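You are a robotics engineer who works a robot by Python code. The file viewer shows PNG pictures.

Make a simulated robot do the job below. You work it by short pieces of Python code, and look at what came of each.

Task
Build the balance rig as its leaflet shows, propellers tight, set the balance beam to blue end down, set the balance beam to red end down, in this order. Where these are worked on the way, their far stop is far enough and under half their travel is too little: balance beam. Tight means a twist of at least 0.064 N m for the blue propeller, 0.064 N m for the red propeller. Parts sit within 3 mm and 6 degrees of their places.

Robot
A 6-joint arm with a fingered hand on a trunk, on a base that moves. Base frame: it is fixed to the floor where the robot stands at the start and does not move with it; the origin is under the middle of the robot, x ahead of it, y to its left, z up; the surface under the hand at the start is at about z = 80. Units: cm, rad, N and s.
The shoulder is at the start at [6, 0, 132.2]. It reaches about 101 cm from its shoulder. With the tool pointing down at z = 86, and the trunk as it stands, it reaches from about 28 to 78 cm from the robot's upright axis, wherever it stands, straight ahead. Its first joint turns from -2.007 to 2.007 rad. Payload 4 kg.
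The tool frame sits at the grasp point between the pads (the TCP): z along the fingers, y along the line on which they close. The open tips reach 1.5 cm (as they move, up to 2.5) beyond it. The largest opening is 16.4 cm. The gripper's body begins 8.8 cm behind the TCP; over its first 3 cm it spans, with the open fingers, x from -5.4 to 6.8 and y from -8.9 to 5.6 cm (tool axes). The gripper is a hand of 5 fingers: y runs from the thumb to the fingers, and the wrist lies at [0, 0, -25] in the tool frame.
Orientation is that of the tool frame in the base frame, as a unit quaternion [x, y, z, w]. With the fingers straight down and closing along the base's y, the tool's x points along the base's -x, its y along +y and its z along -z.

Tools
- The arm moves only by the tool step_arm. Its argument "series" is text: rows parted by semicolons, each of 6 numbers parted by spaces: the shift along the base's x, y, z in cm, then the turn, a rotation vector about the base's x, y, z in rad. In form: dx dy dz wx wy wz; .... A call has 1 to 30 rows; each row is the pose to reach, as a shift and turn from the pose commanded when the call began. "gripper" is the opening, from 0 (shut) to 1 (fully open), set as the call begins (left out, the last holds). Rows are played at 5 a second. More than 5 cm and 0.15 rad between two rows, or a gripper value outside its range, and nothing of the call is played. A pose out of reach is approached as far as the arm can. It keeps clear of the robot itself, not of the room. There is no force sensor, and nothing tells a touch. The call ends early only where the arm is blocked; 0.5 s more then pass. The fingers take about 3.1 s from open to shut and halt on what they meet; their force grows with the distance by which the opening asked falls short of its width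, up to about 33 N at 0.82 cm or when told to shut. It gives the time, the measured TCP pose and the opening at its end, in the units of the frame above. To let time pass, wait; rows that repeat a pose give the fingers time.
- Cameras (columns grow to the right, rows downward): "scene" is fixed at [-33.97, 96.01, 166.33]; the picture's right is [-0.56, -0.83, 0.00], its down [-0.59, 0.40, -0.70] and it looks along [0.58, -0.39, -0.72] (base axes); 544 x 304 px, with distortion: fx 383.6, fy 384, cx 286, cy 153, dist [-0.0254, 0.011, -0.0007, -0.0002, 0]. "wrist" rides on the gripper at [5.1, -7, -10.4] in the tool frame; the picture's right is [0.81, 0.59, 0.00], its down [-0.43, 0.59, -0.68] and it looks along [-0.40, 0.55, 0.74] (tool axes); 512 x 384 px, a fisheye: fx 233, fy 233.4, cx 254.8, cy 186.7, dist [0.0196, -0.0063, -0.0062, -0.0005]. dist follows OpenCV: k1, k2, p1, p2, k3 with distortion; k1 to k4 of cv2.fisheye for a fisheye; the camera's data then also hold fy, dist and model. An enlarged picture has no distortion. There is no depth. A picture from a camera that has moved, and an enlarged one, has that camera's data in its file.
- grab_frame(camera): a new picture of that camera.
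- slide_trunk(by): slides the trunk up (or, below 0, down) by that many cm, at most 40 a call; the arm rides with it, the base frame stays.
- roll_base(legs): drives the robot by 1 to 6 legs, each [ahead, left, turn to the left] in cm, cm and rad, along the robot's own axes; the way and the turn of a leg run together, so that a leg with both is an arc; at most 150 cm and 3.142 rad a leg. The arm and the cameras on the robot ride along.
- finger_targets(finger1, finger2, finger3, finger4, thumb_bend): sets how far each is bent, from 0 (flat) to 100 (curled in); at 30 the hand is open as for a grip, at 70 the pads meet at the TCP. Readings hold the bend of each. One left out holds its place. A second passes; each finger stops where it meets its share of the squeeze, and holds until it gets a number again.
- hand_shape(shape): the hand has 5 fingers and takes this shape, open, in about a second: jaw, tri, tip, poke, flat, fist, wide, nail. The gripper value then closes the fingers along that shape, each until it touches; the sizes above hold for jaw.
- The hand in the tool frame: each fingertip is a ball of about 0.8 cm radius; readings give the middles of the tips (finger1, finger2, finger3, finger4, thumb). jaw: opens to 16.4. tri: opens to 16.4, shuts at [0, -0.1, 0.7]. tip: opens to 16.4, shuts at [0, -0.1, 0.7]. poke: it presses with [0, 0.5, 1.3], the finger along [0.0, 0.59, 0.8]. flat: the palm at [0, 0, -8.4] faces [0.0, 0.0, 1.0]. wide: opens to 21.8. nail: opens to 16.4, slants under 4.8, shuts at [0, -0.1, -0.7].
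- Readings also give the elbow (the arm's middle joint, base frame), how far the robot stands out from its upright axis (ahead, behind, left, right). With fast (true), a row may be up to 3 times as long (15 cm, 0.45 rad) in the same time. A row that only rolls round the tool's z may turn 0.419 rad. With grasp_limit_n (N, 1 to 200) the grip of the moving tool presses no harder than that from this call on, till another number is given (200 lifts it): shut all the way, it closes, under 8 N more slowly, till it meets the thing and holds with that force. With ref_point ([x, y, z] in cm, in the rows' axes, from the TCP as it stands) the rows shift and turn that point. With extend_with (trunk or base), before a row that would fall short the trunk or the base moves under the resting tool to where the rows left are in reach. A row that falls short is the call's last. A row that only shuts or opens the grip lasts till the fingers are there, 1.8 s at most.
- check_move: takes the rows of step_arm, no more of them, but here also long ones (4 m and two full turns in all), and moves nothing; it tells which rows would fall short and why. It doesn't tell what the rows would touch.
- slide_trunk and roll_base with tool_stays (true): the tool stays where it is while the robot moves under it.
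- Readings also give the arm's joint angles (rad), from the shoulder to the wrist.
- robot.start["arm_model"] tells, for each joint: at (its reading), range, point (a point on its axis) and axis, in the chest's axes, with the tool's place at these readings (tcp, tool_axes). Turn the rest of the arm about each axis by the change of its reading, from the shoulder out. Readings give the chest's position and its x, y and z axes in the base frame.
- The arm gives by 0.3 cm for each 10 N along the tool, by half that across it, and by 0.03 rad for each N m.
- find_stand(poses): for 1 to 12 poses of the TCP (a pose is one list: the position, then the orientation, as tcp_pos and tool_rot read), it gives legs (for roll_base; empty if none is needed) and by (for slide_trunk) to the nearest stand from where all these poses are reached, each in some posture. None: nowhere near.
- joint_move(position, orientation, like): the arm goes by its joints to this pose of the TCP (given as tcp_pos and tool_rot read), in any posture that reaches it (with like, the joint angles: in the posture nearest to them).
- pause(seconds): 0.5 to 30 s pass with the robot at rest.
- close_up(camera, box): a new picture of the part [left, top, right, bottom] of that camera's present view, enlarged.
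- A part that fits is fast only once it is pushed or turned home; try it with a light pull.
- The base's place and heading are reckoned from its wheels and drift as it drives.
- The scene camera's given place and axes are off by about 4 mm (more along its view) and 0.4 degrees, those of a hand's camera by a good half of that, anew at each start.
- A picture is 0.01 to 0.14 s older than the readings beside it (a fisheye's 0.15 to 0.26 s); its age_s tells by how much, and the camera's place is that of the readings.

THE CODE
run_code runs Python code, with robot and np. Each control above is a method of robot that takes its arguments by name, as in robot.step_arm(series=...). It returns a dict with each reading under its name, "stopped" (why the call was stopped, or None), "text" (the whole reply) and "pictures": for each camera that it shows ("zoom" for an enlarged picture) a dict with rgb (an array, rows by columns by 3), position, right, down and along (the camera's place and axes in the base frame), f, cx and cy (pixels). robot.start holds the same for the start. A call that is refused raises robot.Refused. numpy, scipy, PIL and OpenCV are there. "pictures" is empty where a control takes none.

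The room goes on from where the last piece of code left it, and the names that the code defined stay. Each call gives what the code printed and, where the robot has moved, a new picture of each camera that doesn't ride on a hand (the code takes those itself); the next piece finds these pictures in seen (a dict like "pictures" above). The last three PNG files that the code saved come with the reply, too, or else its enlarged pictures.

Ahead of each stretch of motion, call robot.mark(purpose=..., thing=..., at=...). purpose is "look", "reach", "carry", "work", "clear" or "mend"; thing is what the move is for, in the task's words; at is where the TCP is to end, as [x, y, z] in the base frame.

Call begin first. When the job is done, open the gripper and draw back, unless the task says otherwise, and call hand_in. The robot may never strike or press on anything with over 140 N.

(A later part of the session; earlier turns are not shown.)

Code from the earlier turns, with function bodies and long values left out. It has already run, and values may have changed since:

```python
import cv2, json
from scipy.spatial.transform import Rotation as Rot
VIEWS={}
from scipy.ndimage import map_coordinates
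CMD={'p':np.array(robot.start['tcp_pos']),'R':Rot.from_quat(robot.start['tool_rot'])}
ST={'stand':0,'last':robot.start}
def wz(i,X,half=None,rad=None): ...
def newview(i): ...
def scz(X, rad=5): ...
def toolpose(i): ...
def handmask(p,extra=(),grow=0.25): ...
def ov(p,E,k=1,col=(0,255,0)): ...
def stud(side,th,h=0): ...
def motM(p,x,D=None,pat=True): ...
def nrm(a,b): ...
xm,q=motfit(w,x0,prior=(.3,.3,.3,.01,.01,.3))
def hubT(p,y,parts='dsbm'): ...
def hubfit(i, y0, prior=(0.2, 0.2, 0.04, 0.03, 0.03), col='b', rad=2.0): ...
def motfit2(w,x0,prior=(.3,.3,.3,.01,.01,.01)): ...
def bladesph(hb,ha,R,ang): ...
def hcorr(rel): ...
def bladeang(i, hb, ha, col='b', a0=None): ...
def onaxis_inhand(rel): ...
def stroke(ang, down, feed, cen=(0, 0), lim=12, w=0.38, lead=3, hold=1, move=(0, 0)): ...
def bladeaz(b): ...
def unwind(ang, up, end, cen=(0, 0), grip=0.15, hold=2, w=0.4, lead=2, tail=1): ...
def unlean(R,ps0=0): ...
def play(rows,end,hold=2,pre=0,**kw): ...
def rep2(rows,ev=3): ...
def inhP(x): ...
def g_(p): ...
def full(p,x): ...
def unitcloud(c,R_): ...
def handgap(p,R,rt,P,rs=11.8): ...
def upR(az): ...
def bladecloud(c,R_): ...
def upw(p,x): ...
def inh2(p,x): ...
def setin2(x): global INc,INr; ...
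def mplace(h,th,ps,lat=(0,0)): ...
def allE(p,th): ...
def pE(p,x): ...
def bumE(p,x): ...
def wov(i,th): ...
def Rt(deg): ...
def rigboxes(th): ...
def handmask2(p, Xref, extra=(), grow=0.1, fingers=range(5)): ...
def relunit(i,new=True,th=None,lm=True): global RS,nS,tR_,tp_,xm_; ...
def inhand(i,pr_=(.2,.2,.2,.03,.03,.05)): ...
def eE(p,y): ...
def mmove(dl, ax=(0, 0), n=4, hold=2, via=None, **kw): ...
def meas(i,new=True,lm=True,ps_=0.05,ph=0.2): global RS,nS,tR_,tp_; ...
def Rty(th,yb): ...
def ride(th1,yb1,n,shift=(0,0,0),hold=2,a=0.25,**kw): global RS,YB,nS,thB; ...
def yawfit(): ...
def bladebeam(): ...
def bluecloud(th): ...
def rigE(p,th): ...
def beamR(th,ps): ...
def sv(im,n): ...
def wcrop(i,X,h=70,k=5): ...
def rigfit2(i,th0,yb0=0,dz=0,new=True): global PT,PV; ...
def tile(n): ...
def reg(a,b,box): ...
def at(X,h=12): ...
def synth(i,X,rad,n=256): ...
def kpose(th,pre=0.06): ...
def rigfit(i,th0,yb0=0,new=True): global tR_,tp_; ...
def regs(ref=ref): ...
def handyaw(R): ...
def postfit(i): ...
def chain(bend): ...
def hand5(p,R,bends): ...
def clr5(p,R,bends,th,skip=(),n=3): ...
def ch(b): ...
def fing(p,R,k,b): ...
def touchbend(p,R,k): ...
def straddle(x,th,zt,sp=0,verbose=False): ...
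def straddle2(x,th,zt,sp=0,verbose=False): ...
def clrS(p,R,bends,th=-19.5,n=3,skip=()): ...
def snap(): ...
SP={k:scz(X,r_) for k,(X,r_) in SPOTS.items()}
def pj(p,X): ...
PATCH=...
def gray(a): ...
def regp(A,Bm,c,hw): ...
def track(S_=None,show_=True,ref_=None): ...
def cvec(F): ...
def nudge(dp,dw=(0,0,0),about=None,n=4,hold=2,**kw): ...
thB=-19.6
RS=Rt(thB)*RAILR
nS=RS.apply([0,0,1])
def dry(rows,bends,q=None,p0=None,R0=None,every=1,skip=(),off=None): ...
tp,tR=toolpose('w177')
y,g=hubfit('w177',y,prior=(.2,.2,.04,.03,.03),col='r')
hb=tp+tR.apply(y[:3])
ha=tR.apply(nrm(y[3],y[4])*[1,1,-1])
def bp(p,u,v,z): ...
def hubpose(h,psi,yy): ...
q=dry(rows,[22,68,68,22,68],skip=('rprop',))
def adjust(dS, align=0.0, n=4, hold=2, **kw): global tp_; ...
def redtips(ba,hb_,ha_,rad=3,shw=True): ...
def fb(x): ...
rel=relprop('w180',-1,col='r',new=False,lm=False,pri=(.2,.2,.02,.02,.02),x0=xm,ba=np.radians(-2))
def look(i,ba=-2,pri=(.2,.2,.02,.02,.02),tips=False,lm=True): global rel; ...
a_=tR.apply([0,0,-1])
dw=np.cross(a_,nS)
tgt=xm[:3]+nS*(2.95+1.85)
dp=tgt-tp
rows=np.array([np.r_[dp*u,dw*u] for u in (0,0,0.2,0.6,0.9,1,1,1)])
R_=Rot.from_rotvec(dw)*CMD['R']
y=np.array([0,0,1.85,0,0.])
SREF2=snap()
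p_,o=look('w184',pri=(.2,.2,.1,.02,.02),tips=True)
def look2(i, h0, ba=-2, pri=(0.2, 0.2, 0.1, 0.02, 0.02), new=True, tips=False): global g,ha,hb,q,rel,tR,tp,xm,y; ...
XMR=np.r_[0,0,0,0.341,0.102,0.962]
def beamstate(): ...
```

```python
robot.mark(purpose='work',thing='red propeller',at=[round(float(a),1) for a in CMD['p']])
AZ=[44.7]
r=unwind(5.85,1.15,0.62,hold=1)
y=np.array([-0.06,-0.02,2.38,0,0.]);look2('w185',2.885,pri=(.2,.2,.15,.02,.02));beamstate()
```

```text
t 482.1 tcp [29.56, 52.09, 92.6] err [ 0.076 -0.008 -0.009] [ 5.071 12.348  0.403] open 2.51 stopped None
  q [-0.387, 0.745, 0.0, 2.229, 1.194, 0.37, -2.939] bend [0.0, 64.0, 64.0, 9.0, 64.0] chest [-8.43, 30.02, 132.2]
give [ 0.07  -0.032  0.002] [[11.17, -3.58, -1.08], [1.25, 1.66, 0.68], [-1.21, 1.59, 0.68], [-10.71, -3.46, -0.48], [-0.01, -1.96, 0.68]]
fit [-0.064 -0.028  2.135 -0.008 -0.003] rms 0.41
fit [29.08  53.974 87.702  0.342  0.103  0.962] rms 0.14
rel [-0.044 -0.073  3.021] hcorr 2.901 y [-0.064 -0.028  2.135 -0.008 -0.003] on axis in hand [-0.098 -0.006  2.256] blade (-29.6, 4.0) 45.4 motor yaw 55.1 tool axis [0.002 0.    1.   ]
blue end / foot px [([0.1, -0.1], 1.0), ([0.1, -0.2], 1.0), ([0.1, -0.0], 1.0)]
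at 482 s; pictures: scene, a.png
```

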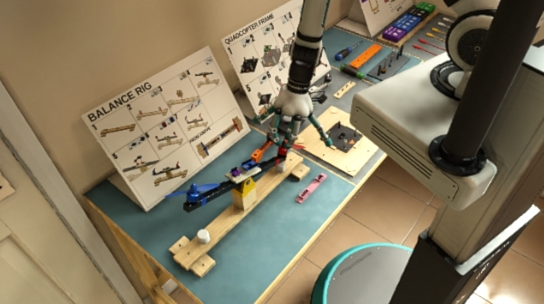

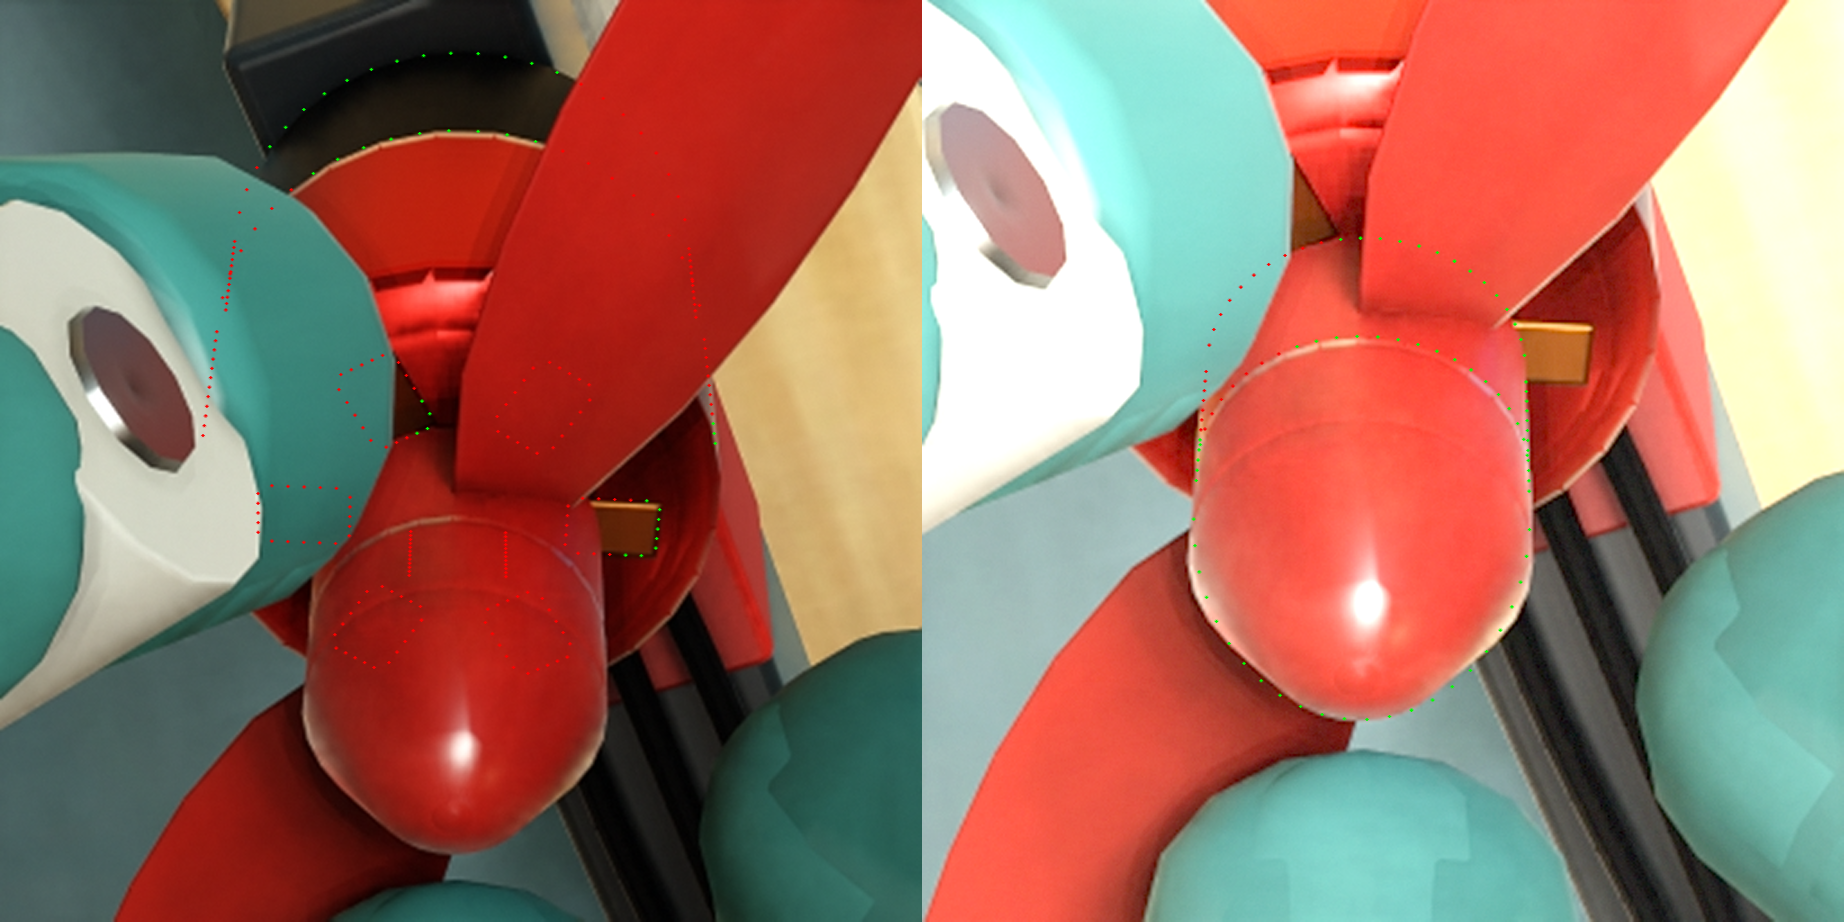

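```python
r=stroke(5.85,0.06,0.1,lim=12,move=(-0.03,0))
y=np.array([-0.06,-0.02,2.1,0,0.]);look2('w186',2.9,pri=(.2,.2,.15,.02,.02));beamstate()
```

```text
t 487.6 tcp [29.69, 52.13, 92.58] err [ 0.197 -0.034  0.119] [-1.262  6.882 -3.373] open 1.05 stopped None
  q [-0.393, 0.745, 0.0, 2.227, 1.197, 0.363, 2.918] bend [15.0, 68.0, 68.0, 12.0, 67.0] chest [-8.45, 30.0, 132.2]
give [ 0.177 -0.048  0.143] [[10.35, -3.24, -0.31], [0.74, 0.93, 0.57], [-0.64, 1.01, 0.65], [-10.51, -3.43, -0.37], [0.03, -1.25, 0.51]]
fit [ 0.048 -0.014  2.244 -0.007 -0.012] rms 0.28
fit [29.015 53.963 87.708  0.34   0.107  0.962] rms 0.18
rel [-0.008 -0.058  2.92 ] hcorr 2.835 y [ 0.048 -0.014  2.244 -0.007 -0.012] on axis in hand [ 0.034 -0.001  2.329] blade (-43.6, 4.0) 84.1 motor yaw 55.1 tool axis [-0.002  0.007  1.   ]
blue end / foot px [([0.6, -1.1], 1.0), ([0.4, -1.0], 1.0), ([0.1, -0.1], 1.0)]
at 488 s; pictures: scene, a.png
```

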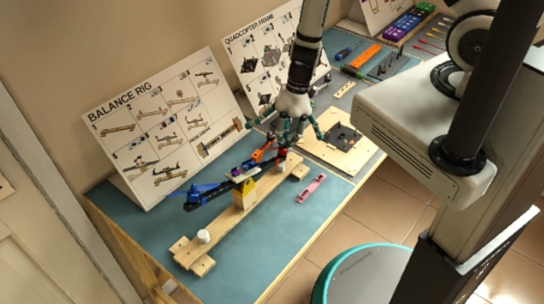

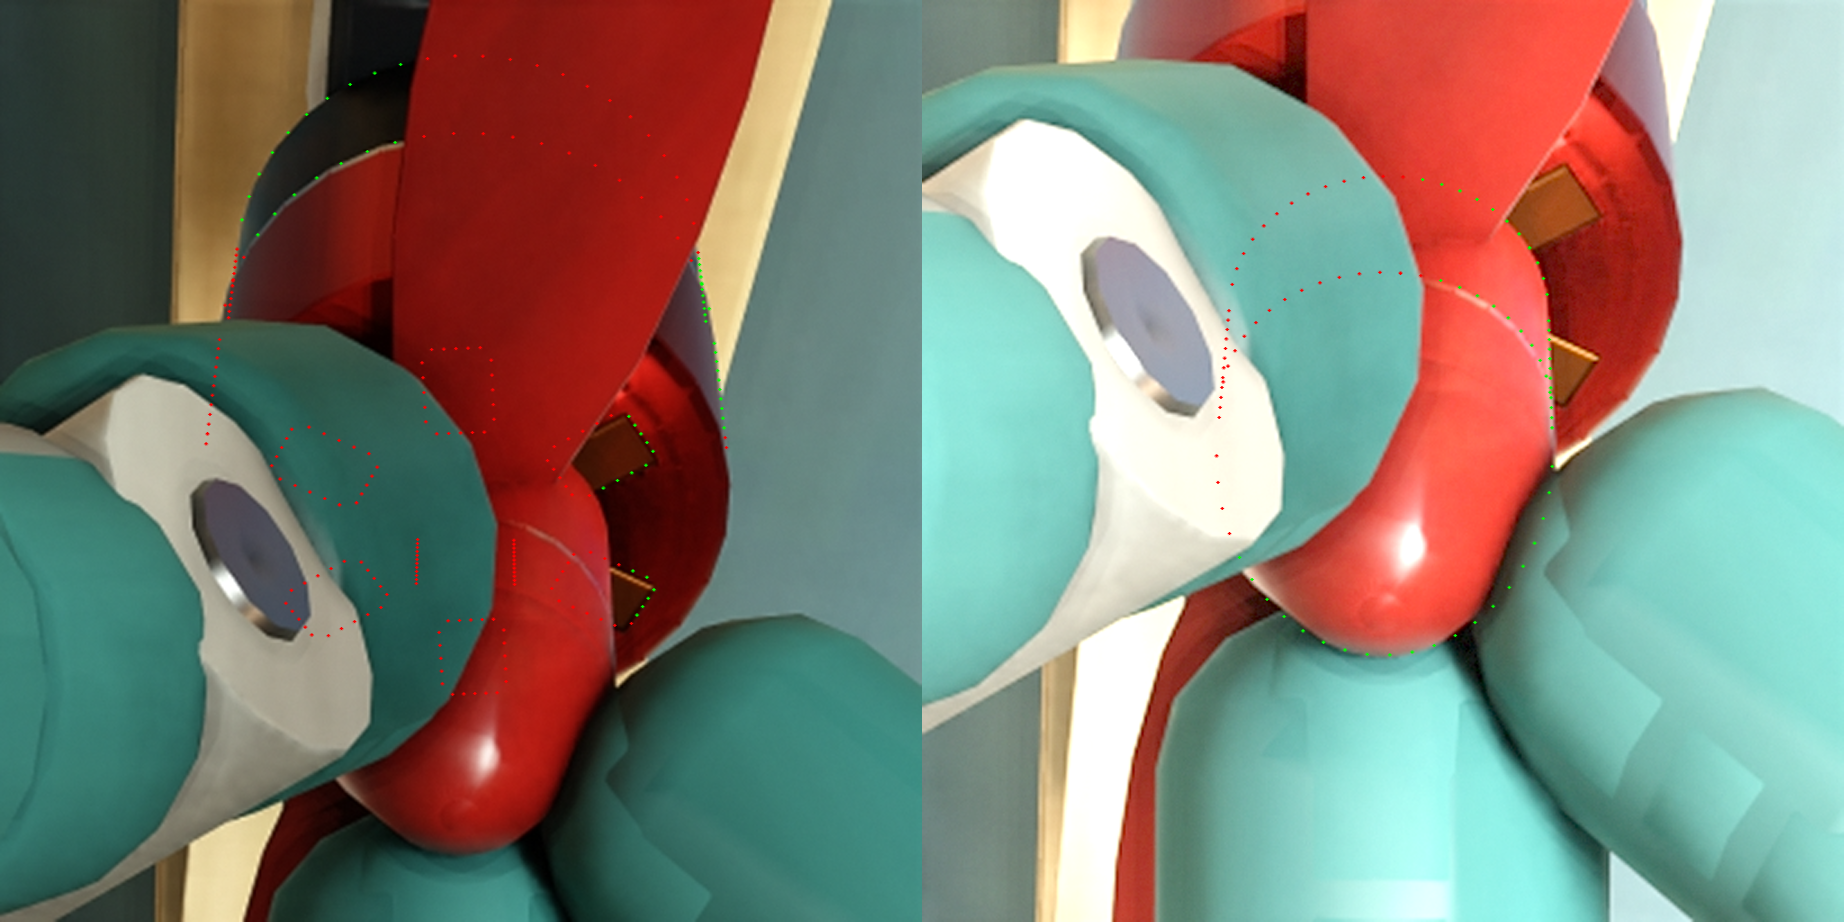

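```python
r=unwind(5.85,0.65,0.08,hold=1)
y=np.array([-0.06,-0.02,2.2,0,0.]);look2('w187',2.9,pri=(.2,.2,.15,.02,.02));beamstate()
```

```text
t 493.5 tcp [29.48, 52.11, 92.47] err [-0.021 -0.029 -0.066] [ 8.109  9.82  -4.038] open 2.36 stopped None
  q [-0.386, 0.749, 0.0, 2.229, 1.213, 0.37, -2.955] bend [0.0, 64.0, 64.0, 0.0, 64.0] chest [-8.43, 30.02, 132.2]
give [-0.029 -0.042 -0.055] [[11.29, -3.73, -1.11], [1.26, 1.68, 0.75], [-1.2, 1.56, 0.67], [-11.07, -3.63, -0.84], [-0.02, -1.9, 0.68]]
fit [-0.018  0.016  2.072 -0.006 -0.005] rms 0.36
fit [28.906 54.018 87.798  0.341  0.102  0.961] rms 0.21
rel [-0.028 -0.044  2.908] hcorr 2.836 y [-0.018  0.016  2.072 -0.006 -0.005] on axis in hand [-0.025  0.021  2.144] blade (-68.4, 4.0) 84.2 motor yaw 55.0 tool axis [-0.002 -0.002  1.   ]
blue end / foot px [([0.2, -0.2], 1.0), ([0.1, -0.3], 1.0), ([0.1, -0.0], 1.0)]
at 494 s; pictures: scene, a.png
```

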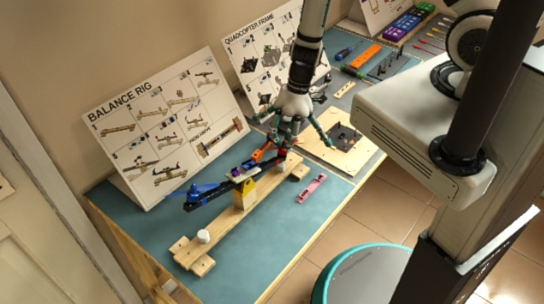

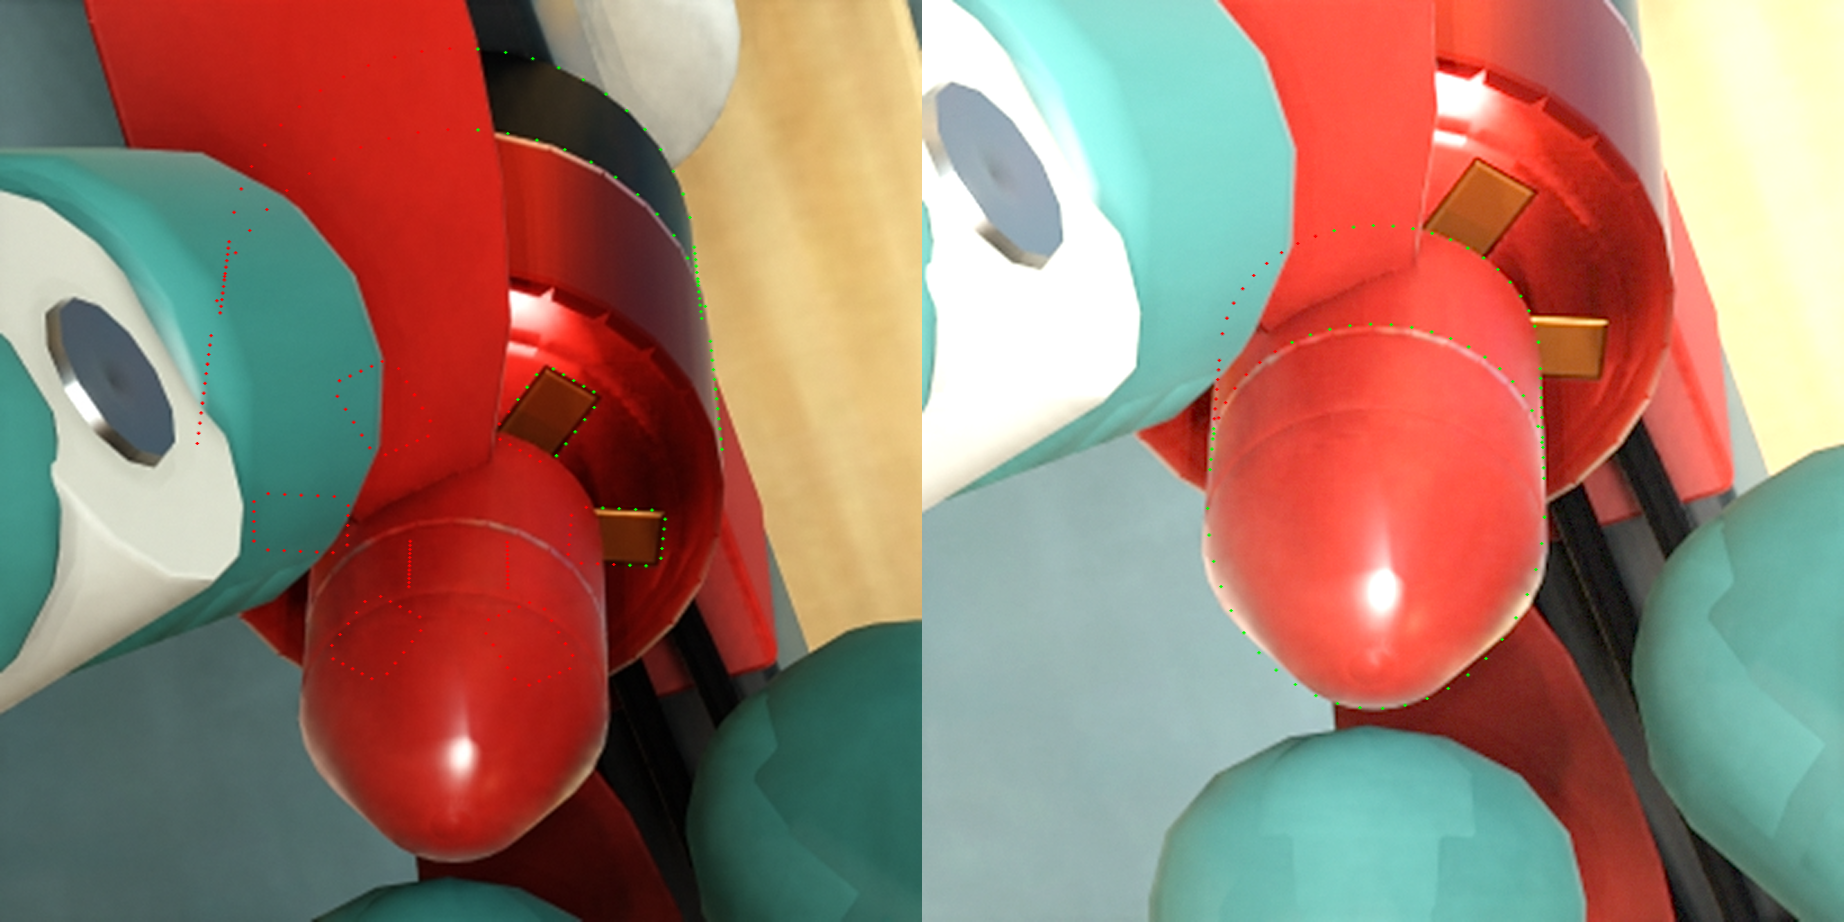

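```python
r=stroke(5.85,-0.02,0.09,lim=12)
y=np.array([-0.06,-0.02,2.2,0,0.]);look2('w188',2.83,pri=(.2,.2,.15,.02,.02));beamstate()
```

```text
t 499.1 tcp [29.48, 52.1, 92.59] err [-0.014 -0.061  0.12 ] [-2.439 13.003 -2.324] open 0.93 stopped None
  q [-0.389, 0.745, 0.0, 2.225, 1.176, 0.368, 2.936] bend [16.0, 68.0, 68.0, 15.0, 68.0] chest [-8.44, 30.01, 132.2]
give [-0.032 -0.011  0.131] [[10.25, -3.32, -0.24], [0.67, 0.87, 0.7], [-0.73, 1.04, 0.57], [-10.34, -3.33, -0.26], [-0.04, -1.11, 0.63]]
fit [-0.069 -0.013  2.333  0.005 -0.003] rms 0.32
fit [28.971 54.119 87.615  0.343  0.108  0.962] rms 0.18
rel [-0.01  -0.084  2.878] hcorr 2.756 y [-0.069 -0.013  2.333  0.005 -0.003] on axis in hand [-0.096  0.013  2.455] blade (-85.2, 4.0) 125.6 motor yaw 55.1 tool axis [0.006 0.004 1.   ]
blue end / foot px [([0.5, -1.3], 1.0), ([0.3, -1.2], 1.0), ([0.1, -0.1], 1.0)]
at 499 s; pictures: scene, a.png
```

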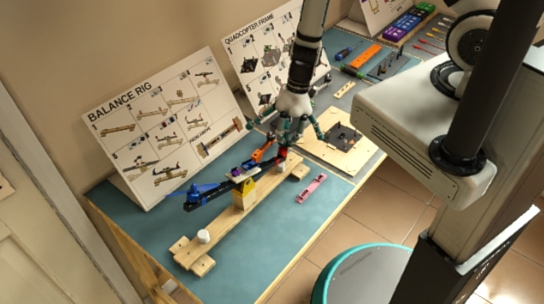

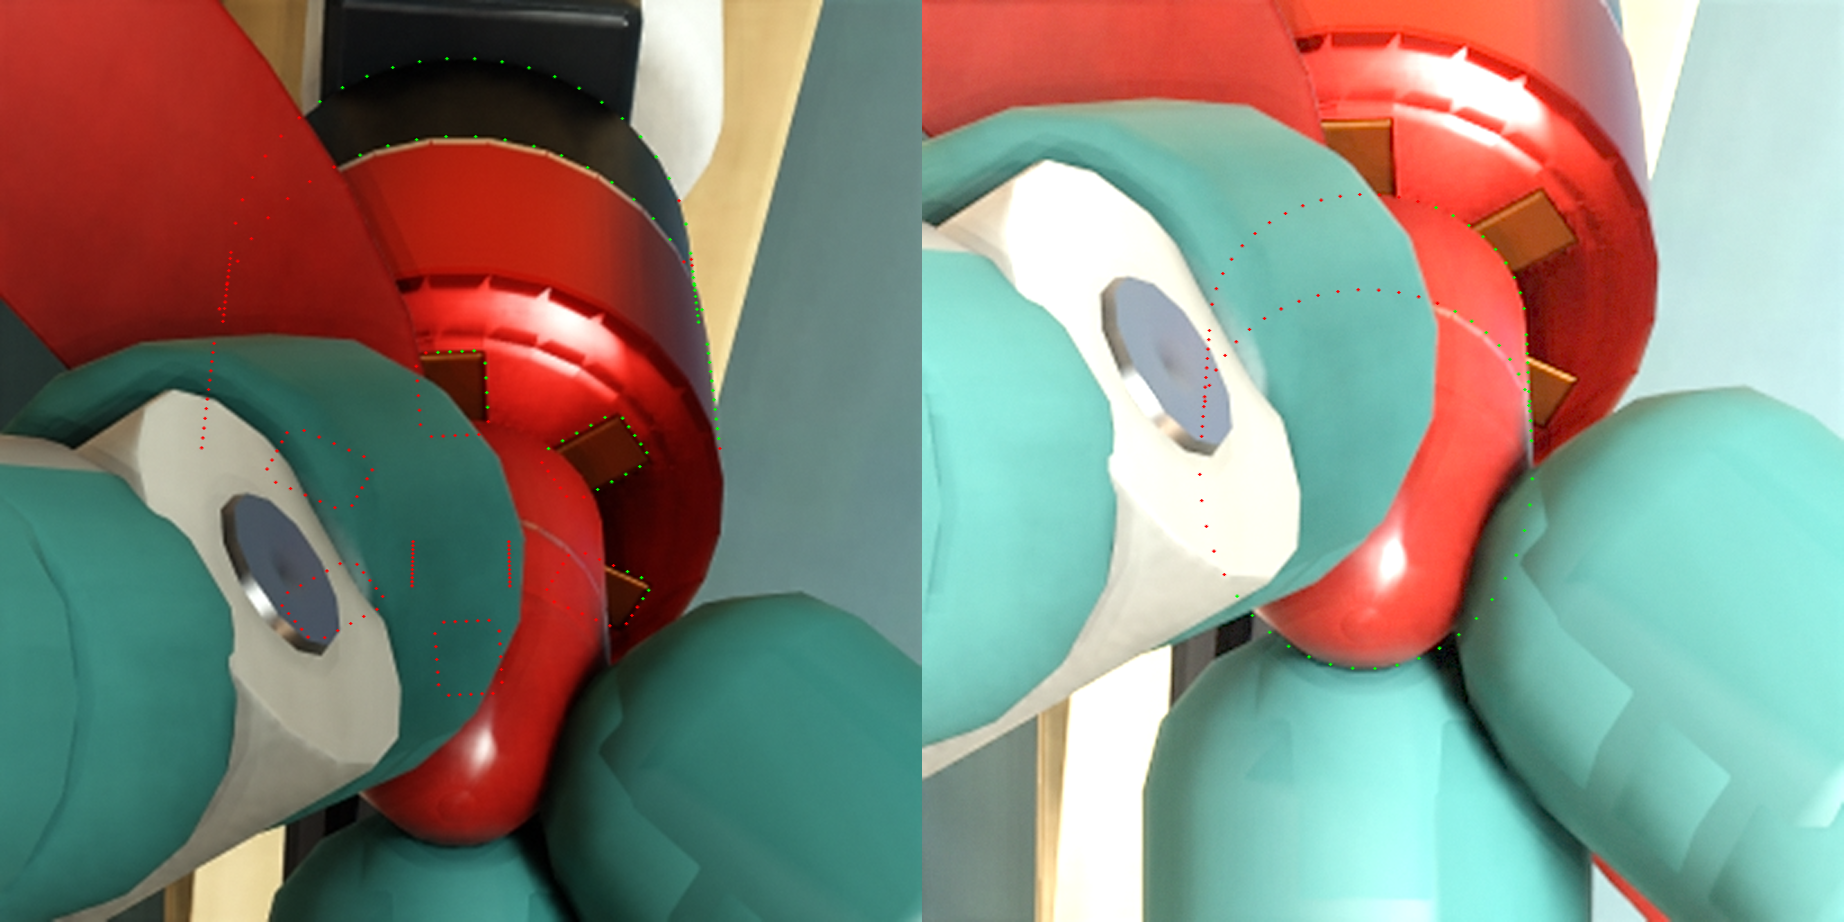

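```python
r=unwind(5.85,0.6,0.0,hold=1)
y=np.array([-0.06,-0.02,2.2,0,0.]);look2('w189',2.8,pri=(.2,.2,.15,.02,.02));beamstate()
d_=onaxis_inhand(rel)[2];print(d_)
sv(cv2.resize(VIEWS['w189']['rgb'],None,fx=2,fy=2,interpolation=cv2.INTER_CUBIC),'b.png')
```

```text
t 504.7 tcp [29.41, 52.13, 92.43] err [-0.084 -0.031 -0.04 ] [4.331 7.667 1.622] open 2.51 stopped None
  q [-0.393, 0.75, 0.0, 2.229, 1.211, 0.365, -2.955] bend [0.0, 64.0, 64.0, 0.0, 64.0] chest [-8.43, 30.02, 132.2]
give [-0.09  -0.017 -0.037] [[11.06, -3.53, -0.87], [1.26, 1.51, 0.61], [-1.17, 1.56, 0.58], [-11.28, -3.71, -1.14], [0.04, -2.19, 0.71]]
fit [-0.023 -0.048  2.119 -0.006 -0.007] rms 0.43
code200:11: RuntimeWarning: invalid value encountered in scalar divide
  return round(float((A[lo:hi]*sc[lo:hi]).sum()/sc[lo:hi].sum()),1),round(float(sc[j]),1)
fit [28.926 54.064 87.728  0.34   0.105  0.959] rms 0.23
rel [-0.025 -0.068  2.873] hcorr 2.767 y [-0.023 -0.048  2.119 -0.006 -0.007] on axis in hand [-0.046 -0.021  2.224] blade (nan, 0.0) nan motor yaw 54.9 tool axis [-0.     0.003  1.   ]
blue end / foot px [([0.3, -0.6], 1.0), ([0.2, -0.5], 1.0), ([0.1, -0.0], 1.0)]
2.2238997492229213
at 505 s; pictures: scene, a.png, b.png
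```

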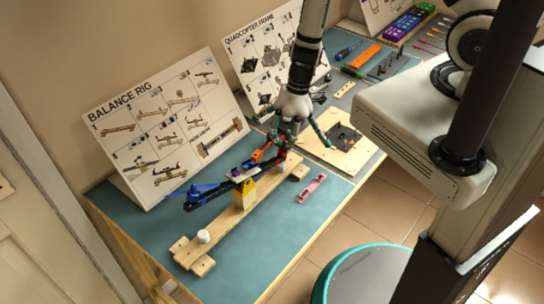

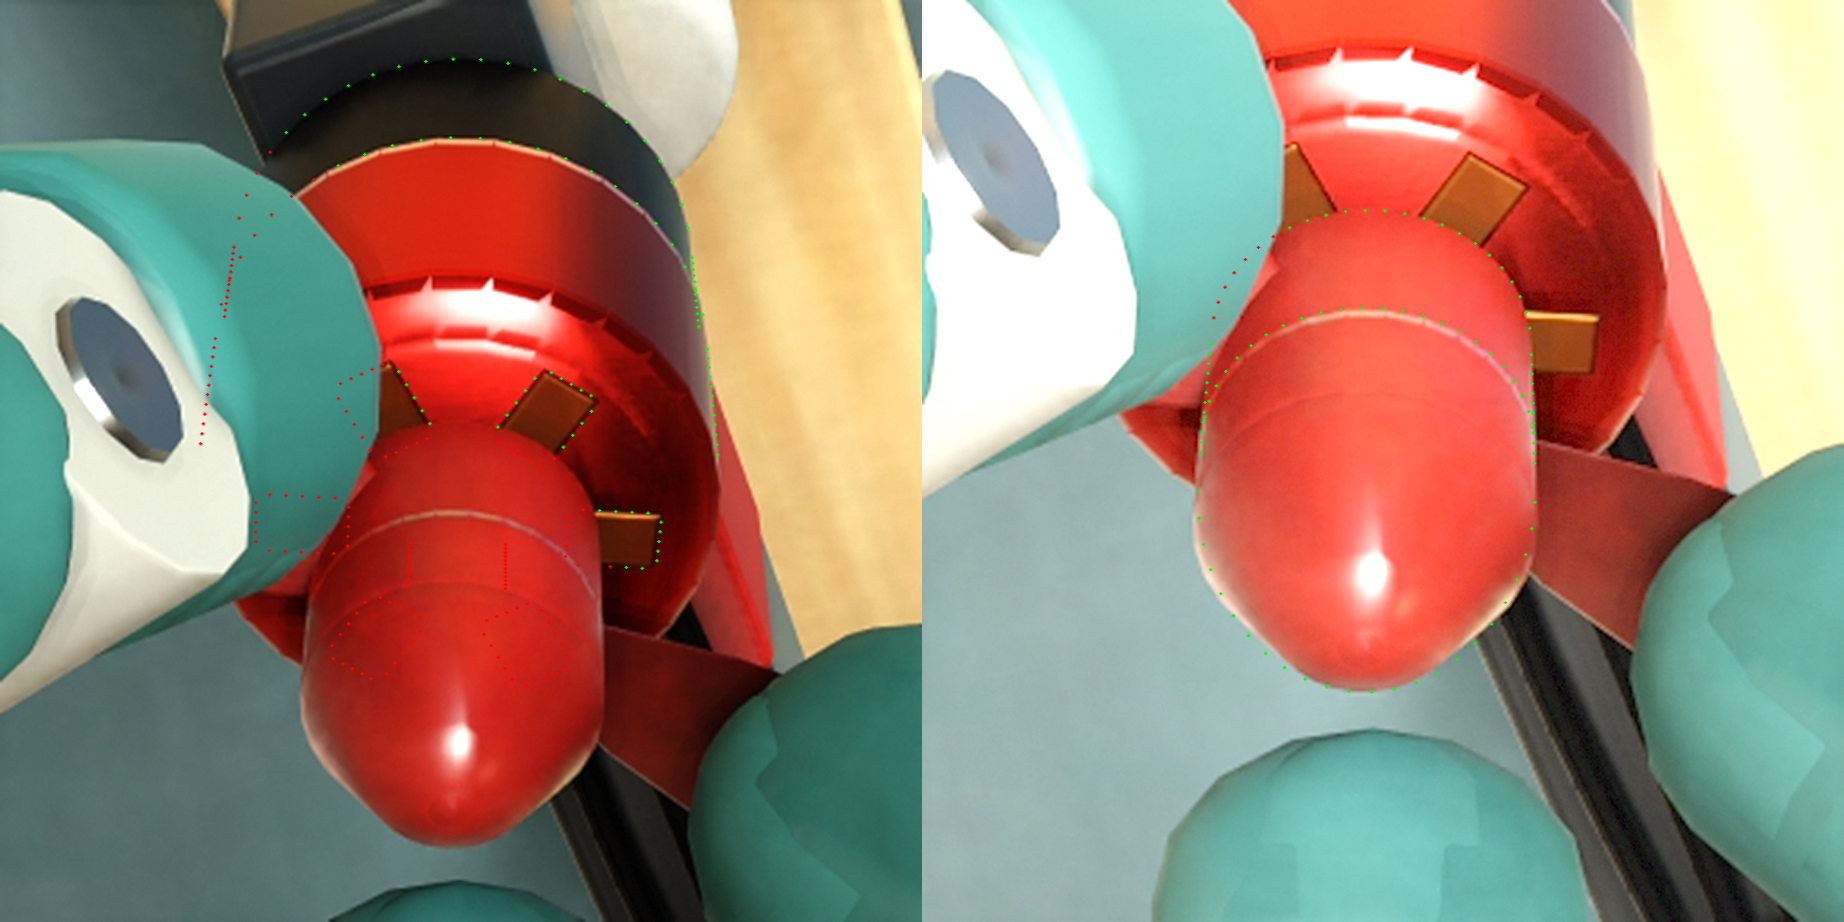

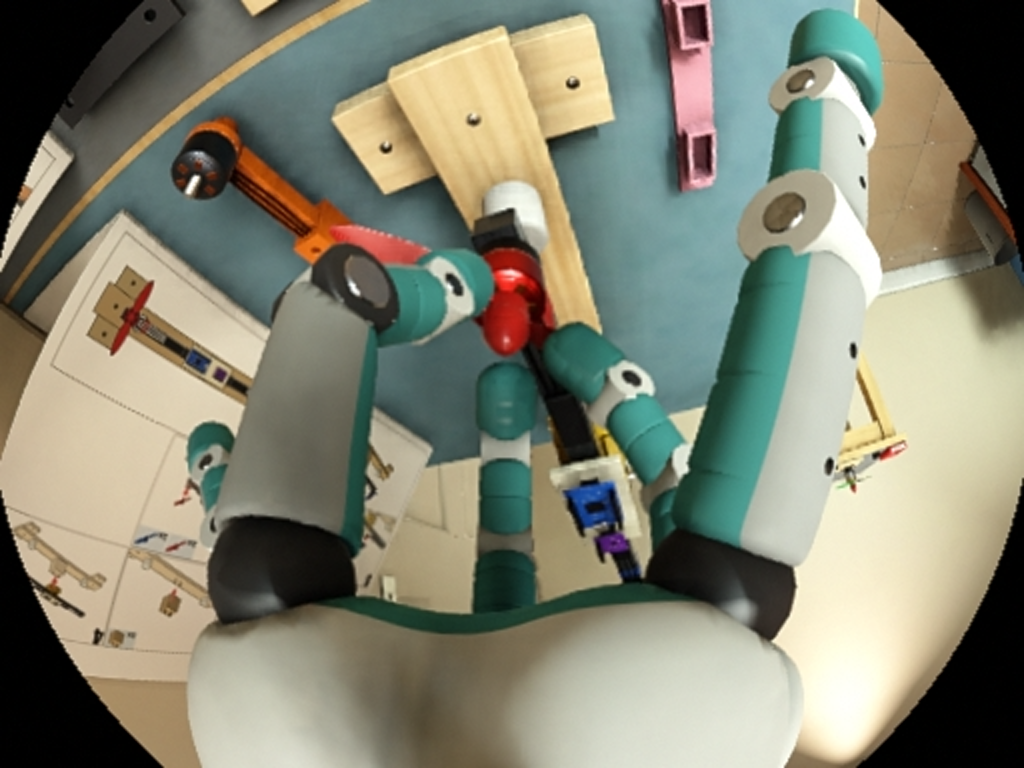

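```python
def sceneaz(h=2.75,shw=None):
    p=scz(stud(-1,thB,3.3),3);im=p['rgb'].astype(np.float32);A=np.arange(0,180,0.25);sc=np.zeros(len(A));c=stud(-1,thB,h+0.47)
    for sg in(1,-1):
        for r_ in(5.0,5.4,5.8,6.1):
            U=np.array([pj(p,c+sg*r_*RS.apply([np.cos(a),np.sin(a),0])) for a in np.radians(A)])
            v=np.stack([map_coordinates(im[...,k],[U[:,1],U[:,0]],order=1) for k in range(3)],-1)+8
            sc+=np.clip((v[:,0]/v[:,1]-1.4)*3,0,1)*np.clip((v[:,2]/v[:,1]-0.7)*6,0,1)
    k=np.convolve(np.r_[sc,sc,sc],np.hanning(51),'same')[len(A):2*len(A)];j=k.argmax();idx=np.arange(j-40,j+41)
    az=float((idx*0.25*sc[idx%len(A)]).sum()/sc[idx%len(A)].sum())%180
    if shw:
        a=cv2.resize(p['rgb'],None,fx=2.5,fy=2.5,interpolation=cv2.INTER_CUBIC)
        for sg in(1,-1): cv2.circle(a,tuple(((pj(p,c+sg*6.45*RS.apply([np.cos(np.radians(az)),np.sin(np.radians(az)),0]))+.5)*2.5).astype(int)),3,(0,255,0),-1)
        sv(a,shw)
    return round(az,1),round(float(sc[j]),1)
def toolaz(): v=RS.inv().apply(Rot.from_quat(ST['last']['tool_rot']).apply([1,0,0]));return float(np.degrees(np.arctan2(v[1],v[0]))%360)
print('before',sceneaz(),toolaz())
r=stroke(5.85,0.07,0.09,lim=12)
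print('after',sceneaz(shw='b.png'),toolaz())
y=np.array([-0.06,-0.02,2.25,0,0.]);look2('w190',2.76,pri=(.2,.2,.15,.02,.02));beamstate()
```

```text
before (126.4, 3.3) 195.97868327696986
t 509.9 tcp [29.47, 52.13, 92.53] err [-0.009 -0.082  0.211] [-2.369 13.335 -4.045] open 0.91 stopped None
  q [-0.393, 0.75, 0.0, 2.225, 1.189, 0.365, 2.927] bend [11.0, 68.0, 67.0, 15.0, 68.0] chest [-8.43, 30.01, 132.2]
give [-0.034  0.     0.224] [[10.73, -3.5, -0.5], [0.8, 1.0, 0.54], [-0.83, 1.03, 0.65], [-10.34, -3.3, -0.31], [0.05, -1.14, 0.64]]
after (160.3, 3.7) 220.3510711161532
fit [-0.042  0.016  2.308 -0.002 -0.007] rms 0.25
fit [28.92  54.112 87.605  0.339  0.107  0.964] rms 0.17
rel [-0.007 -0.07   2.811] hcorr 2.71 y [-0.042  0.016  2.308 -0.002 -0.007] on axis in hand [-0.065  0.04   2.408] blade (59.7, 4.0) 160.7 motor yaw 55.3 tool axis [0.005 0.004 1.   ]
blue end / foot px [([0.4, -1.3], 1.0), ([0.1, -1.2], 1.0), ([0.0, -0.1], 1.0)]
at 510 s; pictures: scene, b.png, a.png
```

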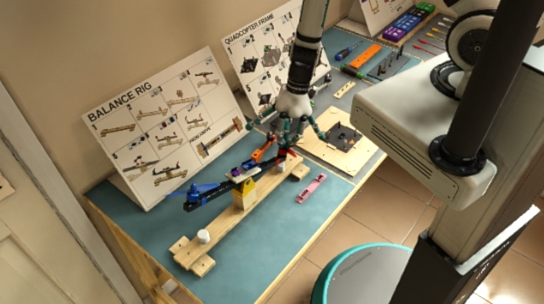

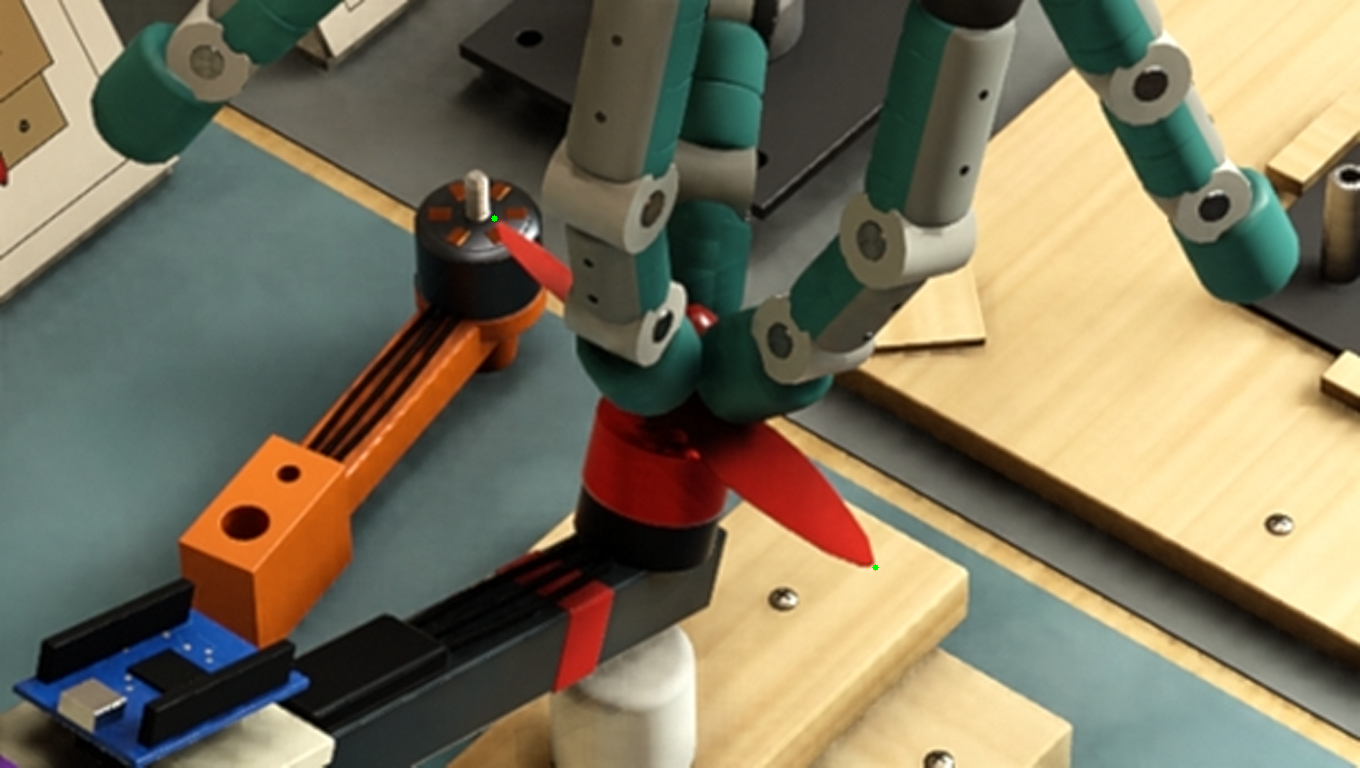

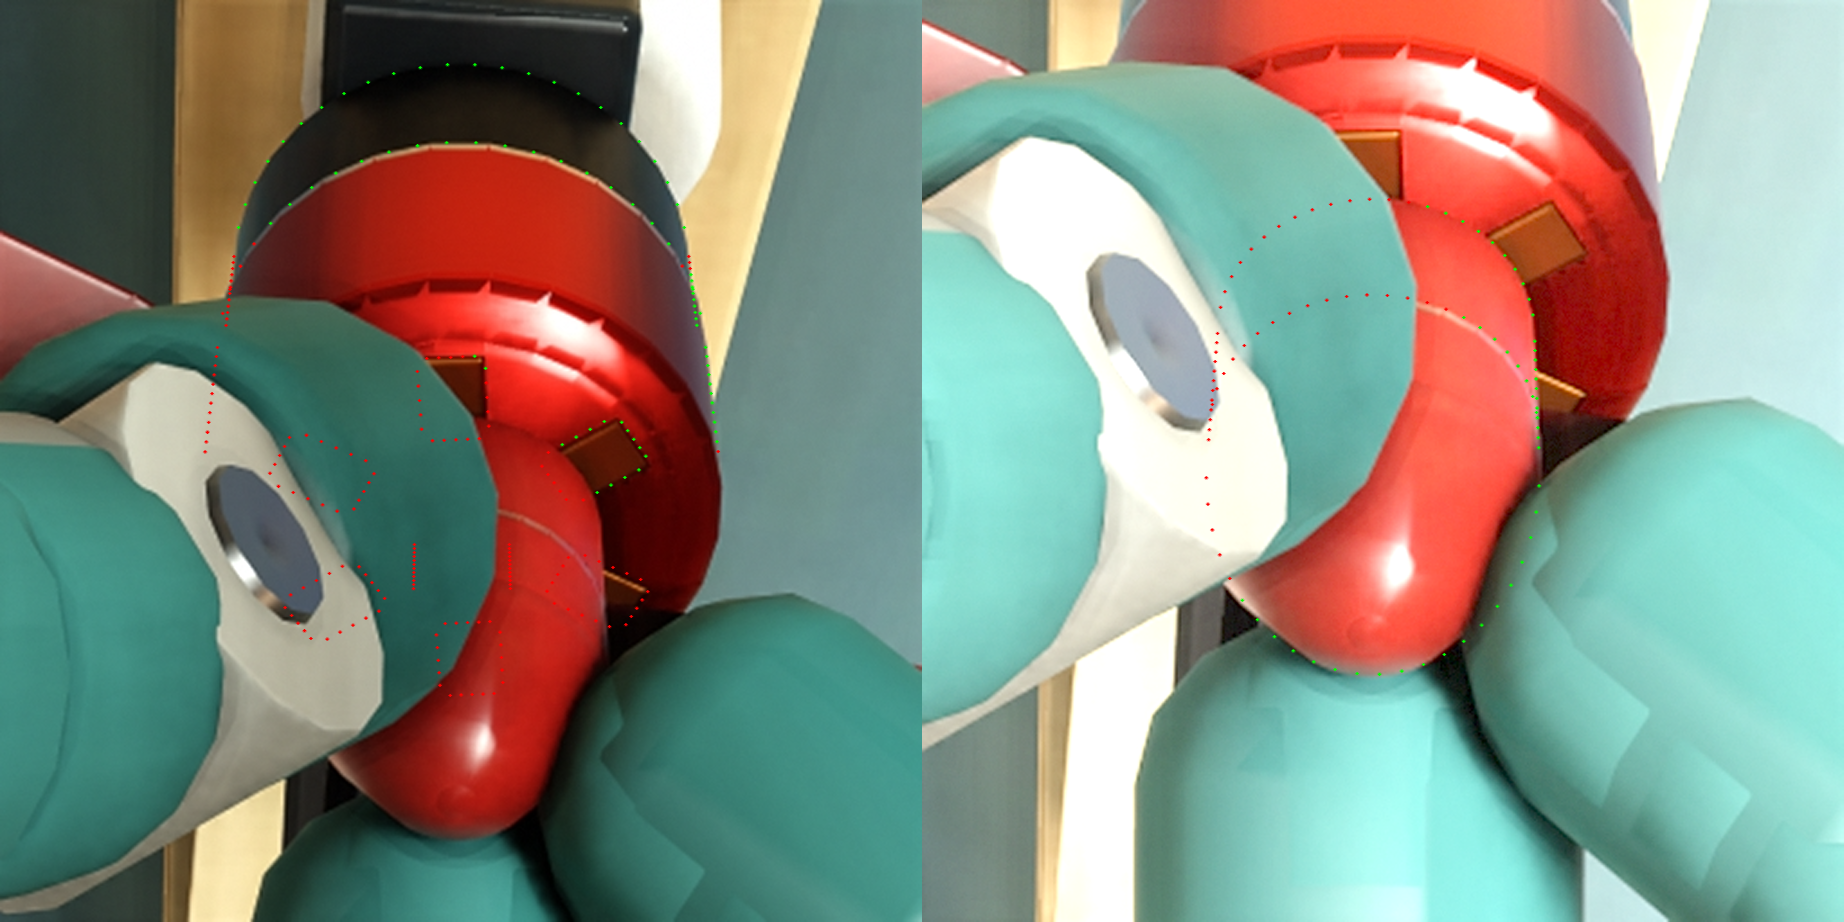

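```python
r=unwind(5.43,0.65,0.04,hold=1)
y=np.array([-0.06,-0.02,2.15,0,0.]);look2('w191',2.76,pri=(.2,.2,.15,.02,.02));beamstate();print(sceneaz(shw='b.png'),toolaz())
```

```text
t 515.4 tcp [29.62, 52.22, 92.28] err [ 0.137  0.021 -0.077] [3.166 6.876 1.333] open 2.5 stopped None
  q [-0.393, 0.754, 0.0, 2.227, 1.222, 0.363, -2.543] bend [0.0, 64.0, 64.0, 0.0, 64.0] chest [-8.43, 30.02, 132.2]
give [ 0.137 -0.047 -0.065] [[11.05, -3.67, -0.87], [1.2, 1.67, 0.69], [-1.2, 1.6, 0.7], [-11.2, -3.57, -1.04], [0.0, -2.15, 0.68]]
fit [-0.015 -0.016  2.049  0.001 -0.002] rms 0.43
fit [28.859 54.017 87.792  0.34   0.098  0.958] rms 0.16
rel [-0.029 -0.042  2.766] hcorr 2.695 y [-0.015 -0.016  2.049  0.001 -0.002] on axis in hand [-0.011 -0.006  2.121] blade (12.0, 4.0) 159.8 motor yaw 54.9 tool axis [-0.004  0.003  1.   ]
blue end / foot px [([0.0, 0.0], 1.0), ([0.0, -0.0], 1.0), ([0.0, -0.0], 1.0)]
(118.7, 1.3) 171.90663679782722
at 515 s; pictures: scene, a.png, b.png
```

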